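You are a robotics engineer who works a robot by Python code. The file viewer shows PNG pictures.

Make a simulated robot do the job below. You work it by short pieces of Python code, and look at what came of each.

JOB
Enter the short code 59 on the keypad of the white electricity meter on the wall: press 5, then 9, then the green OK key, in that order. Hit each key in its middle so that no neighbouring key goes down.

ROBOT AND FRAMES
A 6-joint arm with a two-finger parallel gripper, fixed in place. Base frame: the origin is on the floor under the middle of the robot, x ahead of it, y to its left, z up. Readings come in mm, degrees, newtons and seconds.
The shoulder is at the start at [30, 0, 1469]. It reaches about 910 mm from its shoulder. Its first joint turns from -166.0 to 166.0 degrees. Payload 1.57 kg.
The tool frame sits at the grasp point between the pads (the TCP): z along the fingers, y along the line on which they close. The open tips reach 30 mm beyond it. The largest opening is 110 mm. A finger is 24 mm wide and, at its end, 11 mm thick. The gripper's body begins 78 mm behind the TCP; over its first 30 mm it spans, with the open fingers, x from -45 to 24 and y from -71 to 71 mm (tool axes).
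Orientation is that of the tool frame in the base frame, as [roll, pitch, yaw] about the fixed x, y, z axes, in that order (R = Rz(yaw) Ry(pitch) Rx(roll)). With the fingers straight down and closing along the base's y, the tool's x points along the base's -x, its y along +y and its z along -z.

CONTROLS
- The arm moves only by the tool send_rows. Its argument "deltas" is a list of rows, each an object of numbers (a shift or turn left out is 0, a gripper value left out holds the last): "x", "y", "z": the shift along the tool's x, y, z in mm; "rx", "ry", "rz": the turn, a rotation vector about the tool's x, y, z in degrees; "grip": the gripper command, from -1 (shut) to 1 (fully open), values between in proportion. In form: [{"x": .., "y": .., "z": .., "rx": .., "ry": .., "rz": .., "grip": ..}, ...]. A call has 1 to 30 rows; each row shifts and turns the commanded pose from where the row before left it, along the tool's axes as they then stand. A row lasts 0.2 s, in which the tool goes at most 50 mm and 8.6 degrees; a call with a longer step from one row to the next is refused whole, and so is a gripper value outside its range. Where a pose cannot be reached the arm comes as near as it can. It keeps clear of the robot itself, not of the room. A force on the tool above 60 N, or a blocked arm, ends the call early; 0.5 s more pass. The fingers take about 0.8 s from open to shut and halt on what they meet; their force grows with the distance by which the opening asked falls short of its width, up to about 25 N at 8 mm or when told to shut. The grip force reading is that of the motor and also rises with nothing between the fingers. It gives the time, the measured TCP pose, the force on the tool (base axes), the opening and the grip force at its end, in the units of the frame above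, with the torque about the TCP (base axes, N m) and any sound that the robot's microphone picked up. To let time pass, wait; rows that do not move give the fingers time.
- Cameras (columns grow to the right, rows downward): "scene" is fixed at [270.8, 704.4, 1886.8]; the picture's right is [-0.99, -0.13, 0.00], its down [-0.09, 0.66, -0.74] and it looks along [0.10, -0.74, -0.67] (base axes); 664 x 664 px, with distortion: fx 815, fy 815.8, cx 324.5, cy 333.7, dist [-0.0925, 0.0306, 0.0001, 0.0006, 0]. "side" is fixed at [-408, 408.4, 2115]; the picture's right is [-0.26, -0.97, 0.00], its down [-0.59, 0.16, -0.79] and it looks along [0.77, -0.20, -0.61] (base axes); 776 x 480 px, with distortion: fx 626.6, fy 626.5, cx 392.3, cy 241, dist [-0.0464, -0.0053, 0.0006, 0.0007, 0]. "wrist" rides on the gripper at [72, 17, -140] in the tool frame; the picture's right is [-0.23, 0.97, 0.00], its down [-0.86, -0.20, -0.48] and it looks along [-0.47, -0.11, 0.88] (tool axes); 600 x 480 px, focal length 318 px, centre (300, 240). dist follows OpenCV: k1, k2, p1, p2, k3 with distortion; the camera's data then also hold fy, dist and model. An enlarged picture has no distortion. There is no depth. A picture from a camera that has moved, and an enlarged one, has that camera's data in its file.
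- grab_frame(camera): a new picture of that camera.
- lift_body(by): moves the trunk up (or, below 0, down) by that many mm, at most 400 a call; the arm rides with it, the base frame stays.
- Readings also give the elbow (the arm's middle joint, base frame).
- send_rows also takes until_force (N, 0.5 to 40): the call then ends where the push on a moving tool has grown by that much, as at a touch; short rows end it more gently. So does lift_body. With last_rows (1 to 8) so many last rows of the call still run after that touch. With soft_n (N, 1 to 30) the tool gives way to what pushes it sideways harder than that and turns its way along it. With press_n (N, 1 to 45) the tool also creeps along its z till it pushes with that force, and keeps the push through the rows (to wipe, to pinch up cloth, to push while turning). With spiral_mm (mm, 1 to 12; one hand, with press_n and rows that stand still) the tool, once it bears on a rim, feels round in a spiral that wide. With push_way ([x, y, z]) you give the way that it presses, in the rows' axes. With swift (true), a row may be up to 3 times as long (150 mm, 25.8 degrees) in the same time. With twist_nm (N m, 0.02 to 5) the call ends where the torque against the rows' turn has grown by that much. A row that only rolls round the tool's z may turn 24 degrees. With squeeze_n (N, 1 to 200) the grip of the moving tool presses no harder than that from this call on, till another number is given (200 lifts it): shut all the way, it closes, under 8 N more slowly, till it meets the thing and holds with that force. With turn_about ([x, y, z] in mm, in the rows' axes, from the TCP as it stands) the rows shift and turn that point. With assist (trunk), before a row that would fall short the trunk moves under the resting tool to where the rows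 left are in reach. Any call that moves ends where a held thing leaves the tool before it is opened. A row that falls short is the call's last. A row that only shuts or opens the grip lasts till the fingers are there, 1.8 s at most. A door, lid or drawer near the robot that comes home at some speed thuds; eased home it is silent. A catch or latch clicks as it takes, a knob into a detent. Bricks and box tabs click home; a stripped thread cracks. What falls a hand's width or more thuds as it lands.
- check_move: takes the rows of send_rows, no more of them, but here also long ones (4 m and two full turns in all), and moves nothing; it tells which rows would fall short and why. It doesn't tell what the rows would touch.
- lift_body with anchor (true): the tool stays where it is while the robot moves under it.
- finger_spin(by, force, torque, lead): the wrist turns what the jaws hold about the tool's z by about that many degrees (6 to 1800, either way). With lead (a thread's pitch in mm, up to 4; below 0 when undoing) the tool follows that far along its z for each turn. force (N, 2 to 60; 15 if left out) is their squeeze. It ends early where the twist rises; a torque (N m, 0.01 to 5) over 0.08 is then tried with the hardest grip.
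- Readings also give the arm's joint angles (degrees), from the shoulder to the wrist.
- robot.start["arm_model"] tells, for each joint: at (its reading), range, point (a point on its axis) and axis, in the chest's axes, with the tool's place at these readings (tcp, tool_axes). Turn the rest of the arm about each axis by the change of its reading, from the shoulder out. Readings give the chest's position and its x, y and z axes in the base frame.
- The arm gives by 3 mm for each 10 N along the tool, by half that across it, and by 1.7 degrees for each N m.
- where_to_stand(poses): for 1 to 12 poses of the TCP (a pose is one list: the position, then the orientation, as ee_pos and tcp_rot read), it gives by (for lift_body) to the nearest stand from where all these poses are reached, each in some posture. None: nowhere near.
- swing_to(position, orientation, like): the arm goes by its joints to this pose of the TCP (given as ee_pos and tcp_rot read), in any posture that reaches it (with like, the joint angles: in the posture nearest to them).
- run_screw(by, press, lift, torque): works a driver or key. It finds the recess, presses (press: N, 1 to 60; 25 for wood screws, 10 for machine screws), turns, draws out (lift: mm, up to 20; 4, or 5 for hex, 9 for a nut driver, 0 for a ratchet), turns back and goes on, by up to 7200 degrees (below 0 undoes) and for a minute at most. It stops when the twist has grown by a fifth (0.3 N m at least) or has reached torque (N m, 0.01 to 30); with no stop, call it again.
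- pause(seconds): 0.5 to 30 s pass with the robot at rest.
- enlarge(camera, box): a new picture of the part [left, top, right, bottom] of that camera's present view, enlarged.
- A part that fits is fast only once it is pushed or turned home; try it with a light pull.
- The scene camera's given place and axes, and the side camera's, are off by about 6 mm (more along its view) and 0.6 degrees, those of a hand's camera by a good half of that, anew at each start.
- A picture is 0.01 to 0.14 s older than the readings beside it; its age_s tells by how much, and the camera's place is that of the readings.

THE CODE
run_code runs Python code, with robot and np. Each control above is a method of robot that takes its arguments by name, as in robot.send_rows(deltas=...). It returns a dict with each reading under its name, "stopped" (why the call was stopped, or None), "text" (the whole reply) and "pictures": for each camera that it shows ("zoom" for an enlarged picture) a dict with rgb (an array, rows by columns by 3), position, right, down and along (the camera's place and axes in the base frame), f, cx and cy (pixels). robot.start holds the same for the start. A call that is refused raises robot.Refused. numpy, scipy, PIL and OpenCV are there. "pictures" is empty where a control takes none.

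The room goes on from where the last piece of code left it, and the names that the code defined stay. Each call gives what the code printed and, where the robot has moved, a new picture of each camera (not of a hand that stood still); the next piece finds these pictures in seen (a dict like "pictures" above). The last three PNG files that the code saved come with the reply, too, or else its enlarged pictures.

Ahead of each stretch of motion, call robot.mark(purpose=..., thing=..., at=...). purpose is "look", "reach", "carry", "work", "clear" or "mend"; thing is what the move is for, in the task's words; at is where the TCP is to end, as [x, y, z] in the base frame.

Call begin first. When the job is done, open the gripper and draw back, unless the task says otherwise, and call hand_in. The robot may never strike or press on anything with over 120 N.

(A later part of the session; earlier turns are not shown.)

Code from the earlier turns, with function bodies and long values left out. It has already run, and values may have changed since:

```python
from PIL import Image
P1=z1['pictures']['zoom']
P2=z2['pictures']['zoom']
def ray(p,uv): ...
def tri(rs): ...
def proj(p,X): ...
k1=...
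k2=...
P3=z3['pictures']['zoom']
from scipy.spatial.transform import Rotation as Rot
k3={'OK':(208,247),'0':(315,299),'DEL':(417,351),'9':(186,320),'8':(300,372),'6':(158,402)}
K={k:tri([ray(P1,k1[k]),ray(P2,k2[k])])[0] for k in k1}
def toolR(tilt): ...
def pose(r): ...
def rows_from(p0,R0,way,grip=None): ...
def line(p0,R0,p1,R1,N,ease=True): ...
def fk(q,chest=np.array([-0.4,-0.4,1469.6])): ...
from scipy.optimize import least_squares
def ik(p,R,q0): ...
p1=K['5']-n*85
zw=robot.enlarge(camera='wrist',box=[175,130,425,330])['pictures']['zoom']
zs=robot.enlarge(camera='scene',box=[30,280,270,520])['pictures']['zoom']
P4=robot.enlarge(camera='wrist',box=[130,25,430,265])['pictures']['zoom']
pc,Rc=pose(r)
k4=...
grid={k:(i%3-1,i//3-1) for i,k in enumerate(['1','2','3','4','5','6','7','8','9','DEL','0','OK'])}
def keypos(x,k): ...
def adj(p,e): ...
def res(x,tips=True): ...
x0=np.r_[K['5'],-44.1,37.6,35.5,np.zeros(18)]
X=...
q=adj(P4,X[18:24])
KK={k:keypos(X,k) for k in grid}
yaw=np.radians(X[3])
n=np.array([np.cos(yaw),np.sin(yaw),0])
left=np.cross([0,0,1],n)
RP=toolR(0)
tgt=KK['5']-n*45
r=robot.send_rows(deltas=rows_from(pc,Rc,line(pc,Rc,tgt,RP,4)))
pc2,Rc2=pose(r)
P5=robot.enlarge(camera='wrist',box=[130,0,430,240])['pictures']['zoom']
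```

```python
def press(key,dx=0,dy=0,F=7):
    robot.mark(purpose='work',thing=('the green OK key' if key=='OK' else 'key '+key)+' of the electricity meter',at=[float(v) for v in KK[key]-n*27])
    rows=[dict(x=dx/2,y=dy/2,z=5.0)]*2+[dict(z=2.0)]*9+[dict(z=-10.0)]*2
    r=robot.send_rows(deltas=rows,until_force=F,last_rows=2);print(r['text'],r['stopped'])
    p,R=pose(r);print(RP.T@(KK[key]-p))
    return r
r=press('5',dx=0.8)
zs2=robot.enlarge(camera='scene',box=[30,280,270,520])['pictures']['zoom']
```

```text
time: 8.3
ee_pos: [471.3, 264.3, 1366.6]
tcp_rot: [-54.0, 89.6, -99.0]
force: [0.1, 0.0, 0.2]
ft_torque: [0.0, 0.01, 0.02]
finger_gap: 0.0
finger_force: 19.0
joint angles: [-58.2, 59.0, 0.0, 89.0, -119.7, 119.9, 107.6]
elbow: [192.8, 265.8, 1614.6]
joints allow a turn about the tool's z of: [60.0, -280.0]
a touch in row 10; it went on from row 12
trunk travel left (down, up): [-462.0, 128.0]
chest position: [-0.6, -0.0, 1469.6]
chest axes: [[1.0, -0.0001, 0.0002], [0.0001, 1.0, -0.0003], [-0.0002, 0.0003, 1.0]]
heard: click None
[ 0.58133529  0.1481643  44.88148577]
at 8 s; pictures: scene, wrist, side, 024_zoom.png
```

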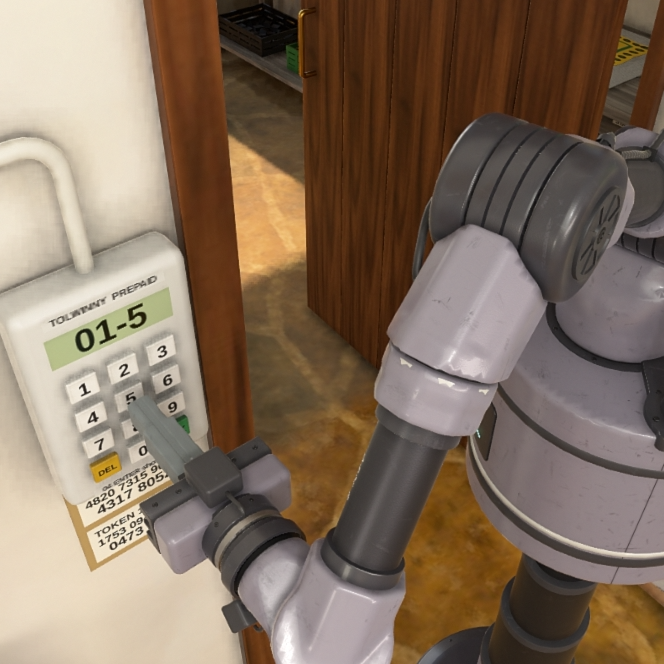

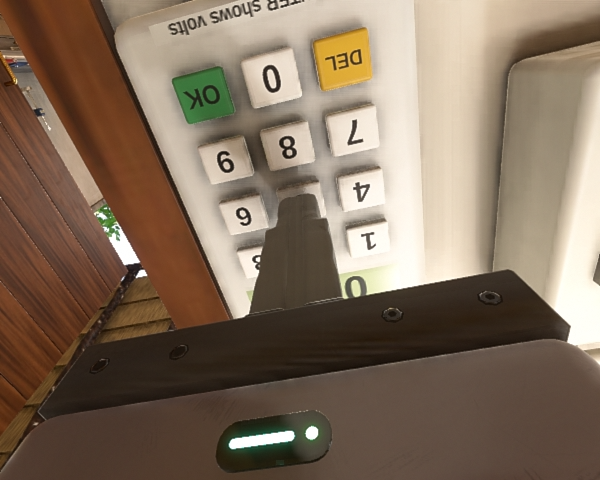

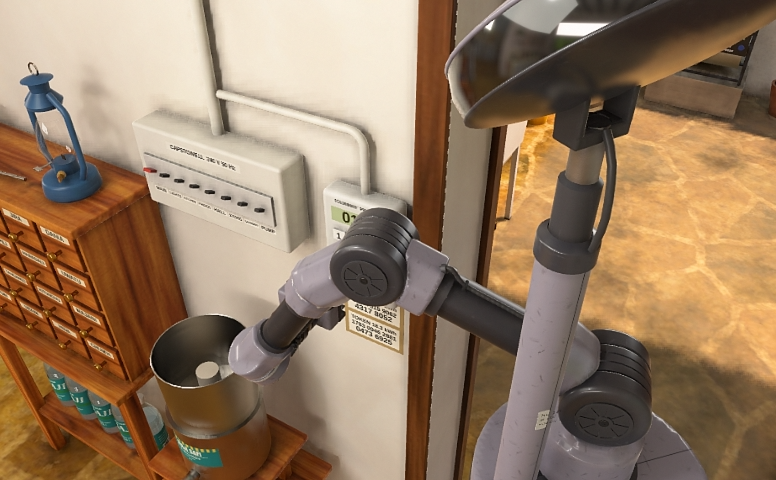

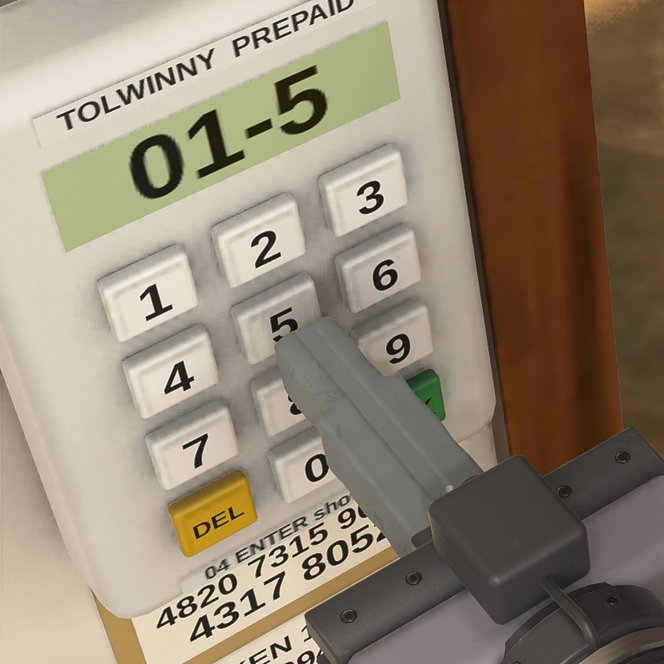

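```python
for k in KK: KK[k]=KK[k]+left*1.3
def goto(key):
    p,R=pose(r);tgt=KK[key]-n*45
    robot.mark(purpose='reach',thing=('the green OK key' if key=='OK' else 'key '+key)+' of the electricity meter',at=[float(v) for v in tgt])
    rr=robot.send_rows(deltas=rows_from(p,R,line(p,R,tgt,R,3)))
    e=RP.T@(KK[key]-pose(rr)[0]);print(e,rr['stopped'],rr['force']);return rr,e
r,e=goto('9')
assert r['stopped'] is None and np.abs(e[:2]).max()<4
r=press('9',dx=float(e[0])*0.6,dy=float(e[1])*0.6)
zs2=robot.enlarge(camera='scene',box=[30,280,270,520])['pictures']['zoom']
```

```text
[-0.49584048 -0.55025707 45.09896955] None [0.2, 0.2, -0.3]
time: 12.6
ee_pos: [447.1, 236.9, 1332.4]
tcp_rot: [-45.4, 89.6, -90.3]
force: [0.1, -1.0, -0.1]
ft_torque: [0.0, -0.04, 0.03]
finger_gap: 0.0
finger_force: 19.1
joint angles: [-59.1, 60.5, 0.0, 96.0, -116.9, 117.9, 117.2]
elbow: [192.5, 270.2, 1605.3]
joints allow a turn about the tool's z of: [50.0, -290.0]
a touch in row 10; it went on from row 12
trunk travel left (down, up): [-462.0, 128.0]
chest position: [-0.6, -0.1, 1469.6]
chest axes: [[1.0, -0.0001, 0.0001], [0.0001, 1.0, -0.0002], [-0.0001, 0.0002, 1.0]]
heard: click None
[ 2.00415952  0.36935412 42.62423416]
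at 13 s; pictures: scene, wrist, side, 028_zoom.png
```

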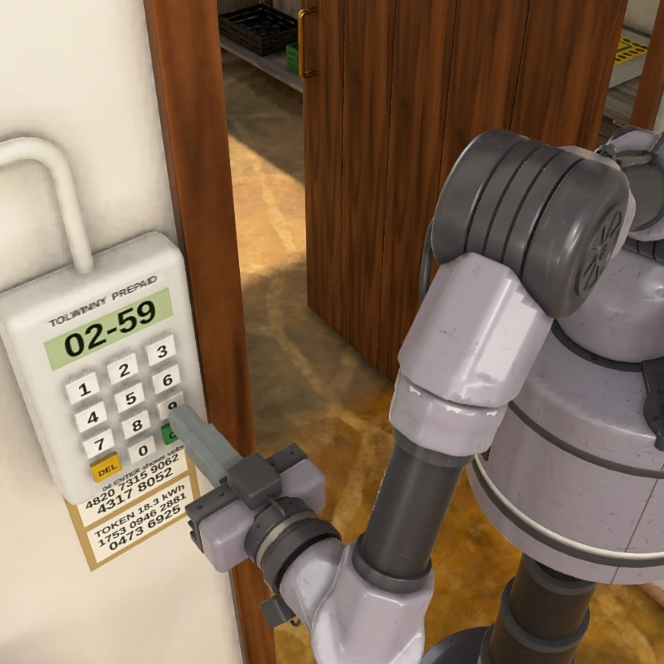

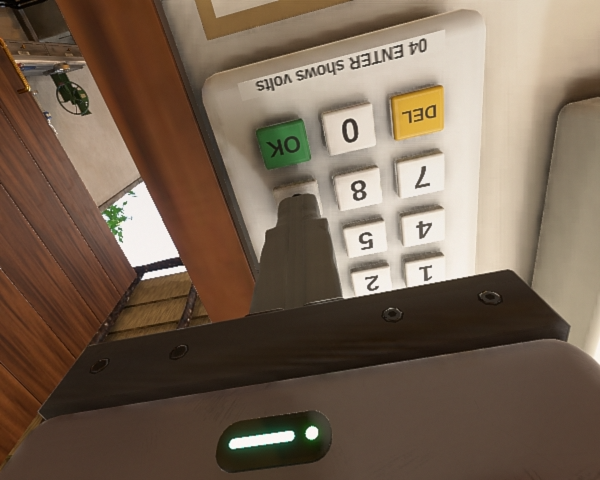

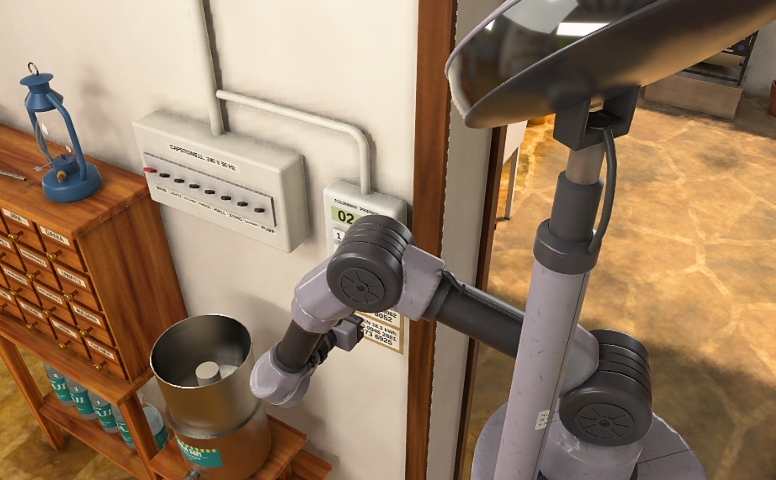

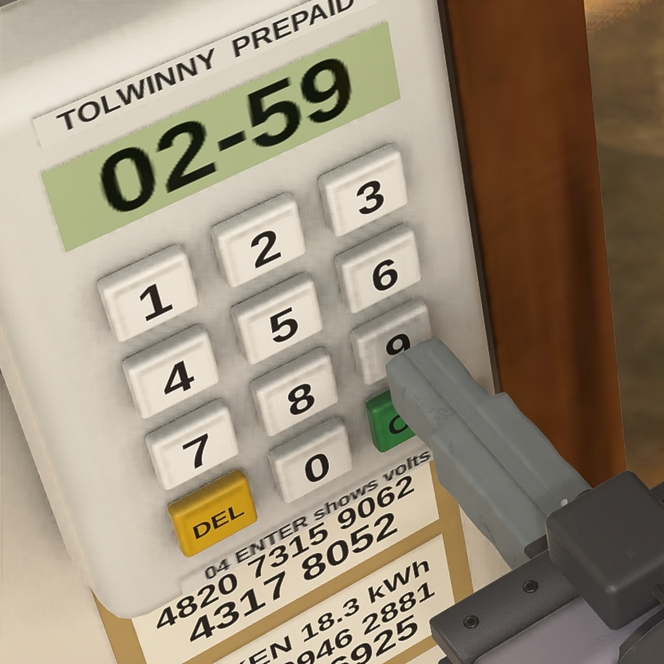

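```python
r,e=goto('OK')
assert r['stopped'] is None and np.abs(e[:2]).max()<4
r=press('OK',dx=float(e[0])*0.3,dy=float(e[1])*0.5)
zs2=robot.enlarge(camera='scene',box=[30,280,270,520])['pictures']['zoom']
```

```text
[-2.37301625  0.22765613 44.46269049] None [0.2, -0.4, 0.3]
time: 17.0
ee_pos: [446.2, 238.9, 1291.5]
tcp_rot: [-52.9, 89.6, -97.9]
force: [0.2, 0.0, 0.4]
ft_torque: [0.0, 0.04, 0.02]
finger_gap: 0.0
finger_force: 18.7
joint angles: [-59.2, 66.3, 0.0, 92.6, -116.1, 117.2, 119.8]
elbow: [194.4, 283.1, 1575.2]
joints allow a turn about the tool's z of: [50.0, -290.0]
a touch in row 11; it went on from row 12
trunk travel left (down, up): [-462.0, 128.0]
chest position: [-0.3, -0.2, 1469.6]
chest axes: [[1.0, 0.0, -0.0001], [0.0, 1.0, -0.0001], [0.0001, 0.0001, 1.0]]
heard: click None
[-3.27301625 -0.40877188 44.67472676]
at 17 s; pictures: scene, wrist, side, 032_zoom.png
```

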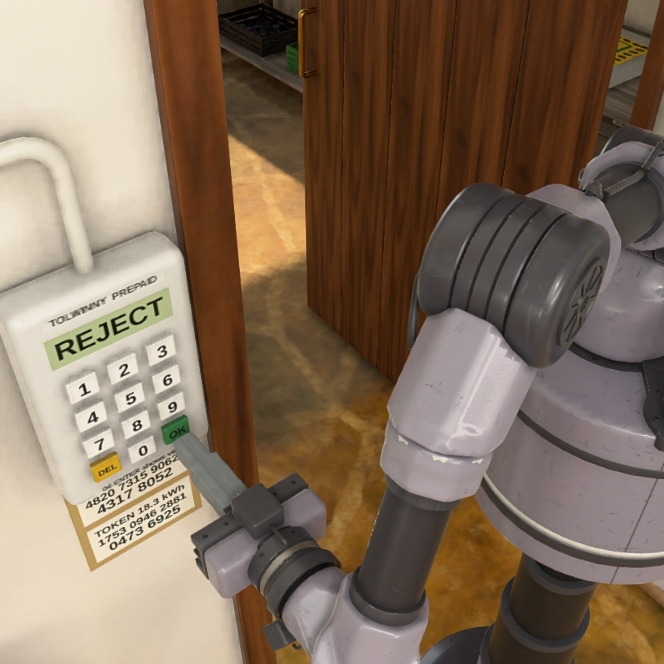

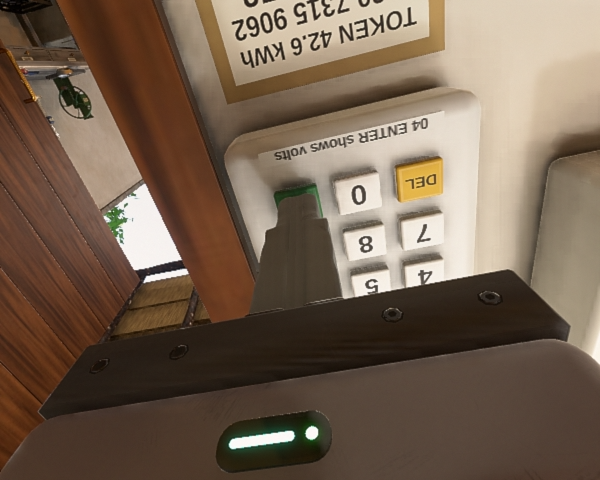

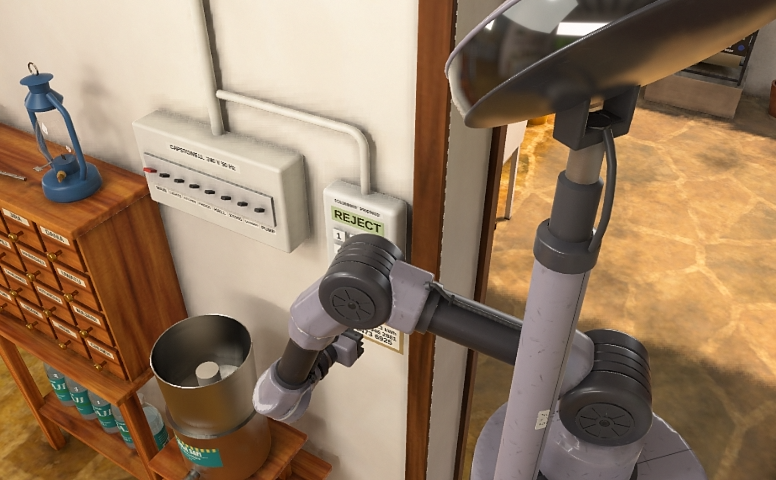

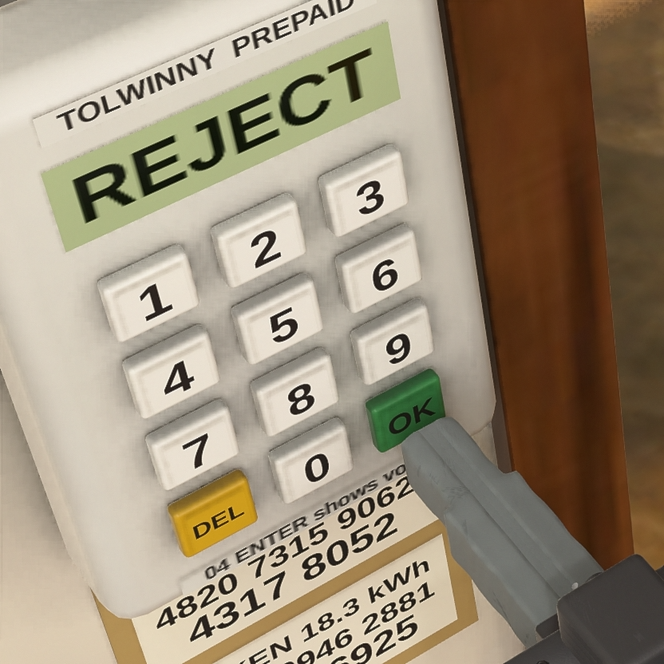

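```python
p,R=pose(r);tgt=p-n*110+np.array([0,0,30])
rows=rows_from(p,R,line(p,R,tgt,R,6),grip=[-1,-0.5,0,0.5,1,1])
c=robot.check_move(deltas=rows);print(c['text']);assert 'every row' in c['text']
robot.mark(purpose='clear',thing='keypad of the electricity meter',at=[float(v) for v in tgt])
r=robot.send_rows(deltas=rows);print(r['text'])
zs2=robot.enlarge(camera='scene',box=[30,280,270,520])['pictures']['zoom']
```

```text
every row is in reach
time: 18.7
ee_pos: [369.3, 317.4, 1324.8]
tcp_rot: [-122.1, 89.6, -167.0]
force: [-1.4, 0.2, 0.4]
ft_torque: [0.01, -0.01, 0.01]
finger_gap: 110.0
finger_force: 0.0
joint angles: [-71.2, 64.9, 0.0, 85.1, -113.1, 128.6, 106.2]
elbow: [139.6, 310.1, 1583.9]
joints allow a turn about the tool's z of: [60.0, -270.0]
trunk travel left (down, up): [-462.0, 128.0]
chest position: [-0.2, -0.5, 1469.6]
chest axes: [[1.0, 0.0, -0.0002], [0.0, 1.0, 0.0001], [0.0002, -0.0001, 1.0]]
at 19 s; pictures: scene, wrist, side, 036_zoom.png
```

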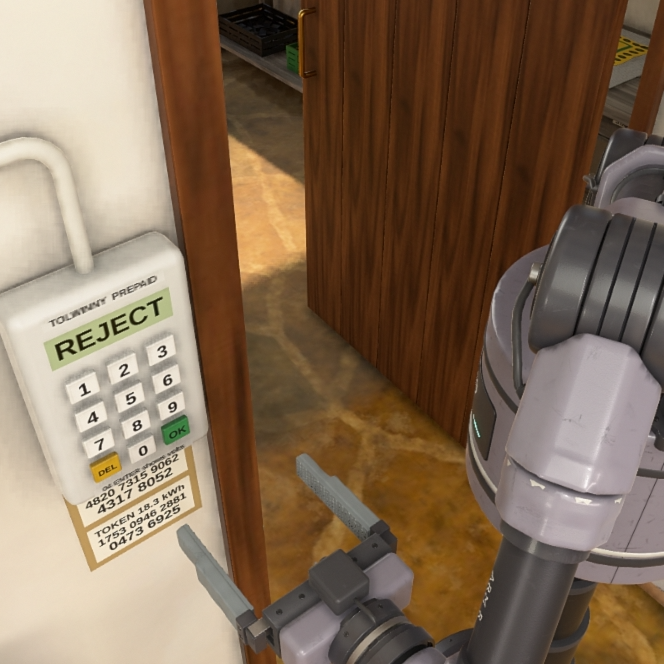

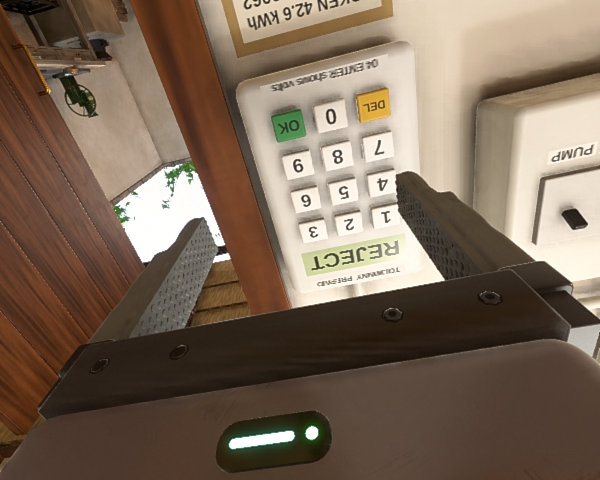

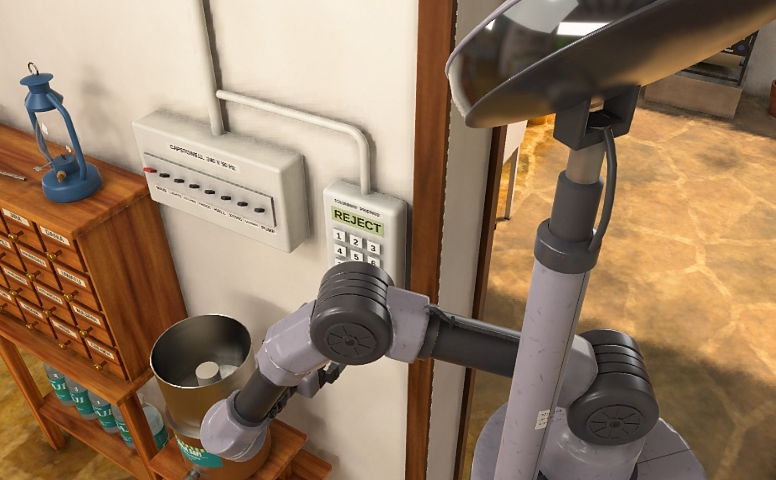

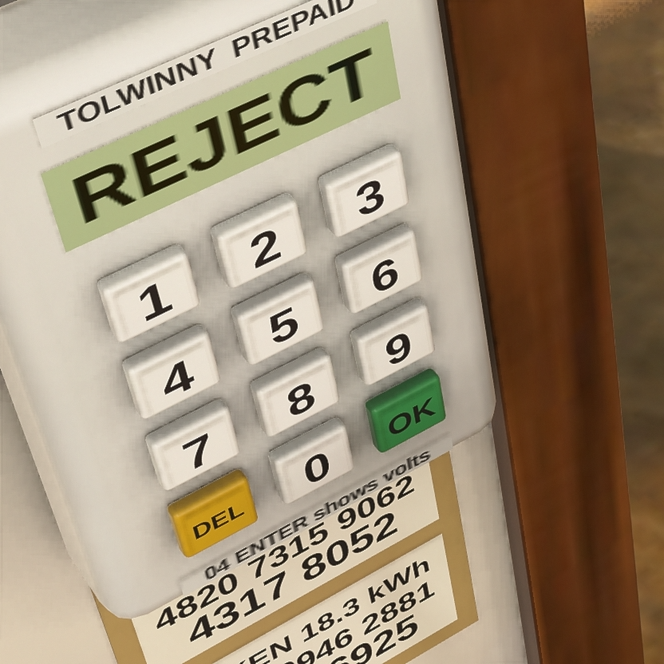

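Request:
hand_in()

```text
Handed in.
```

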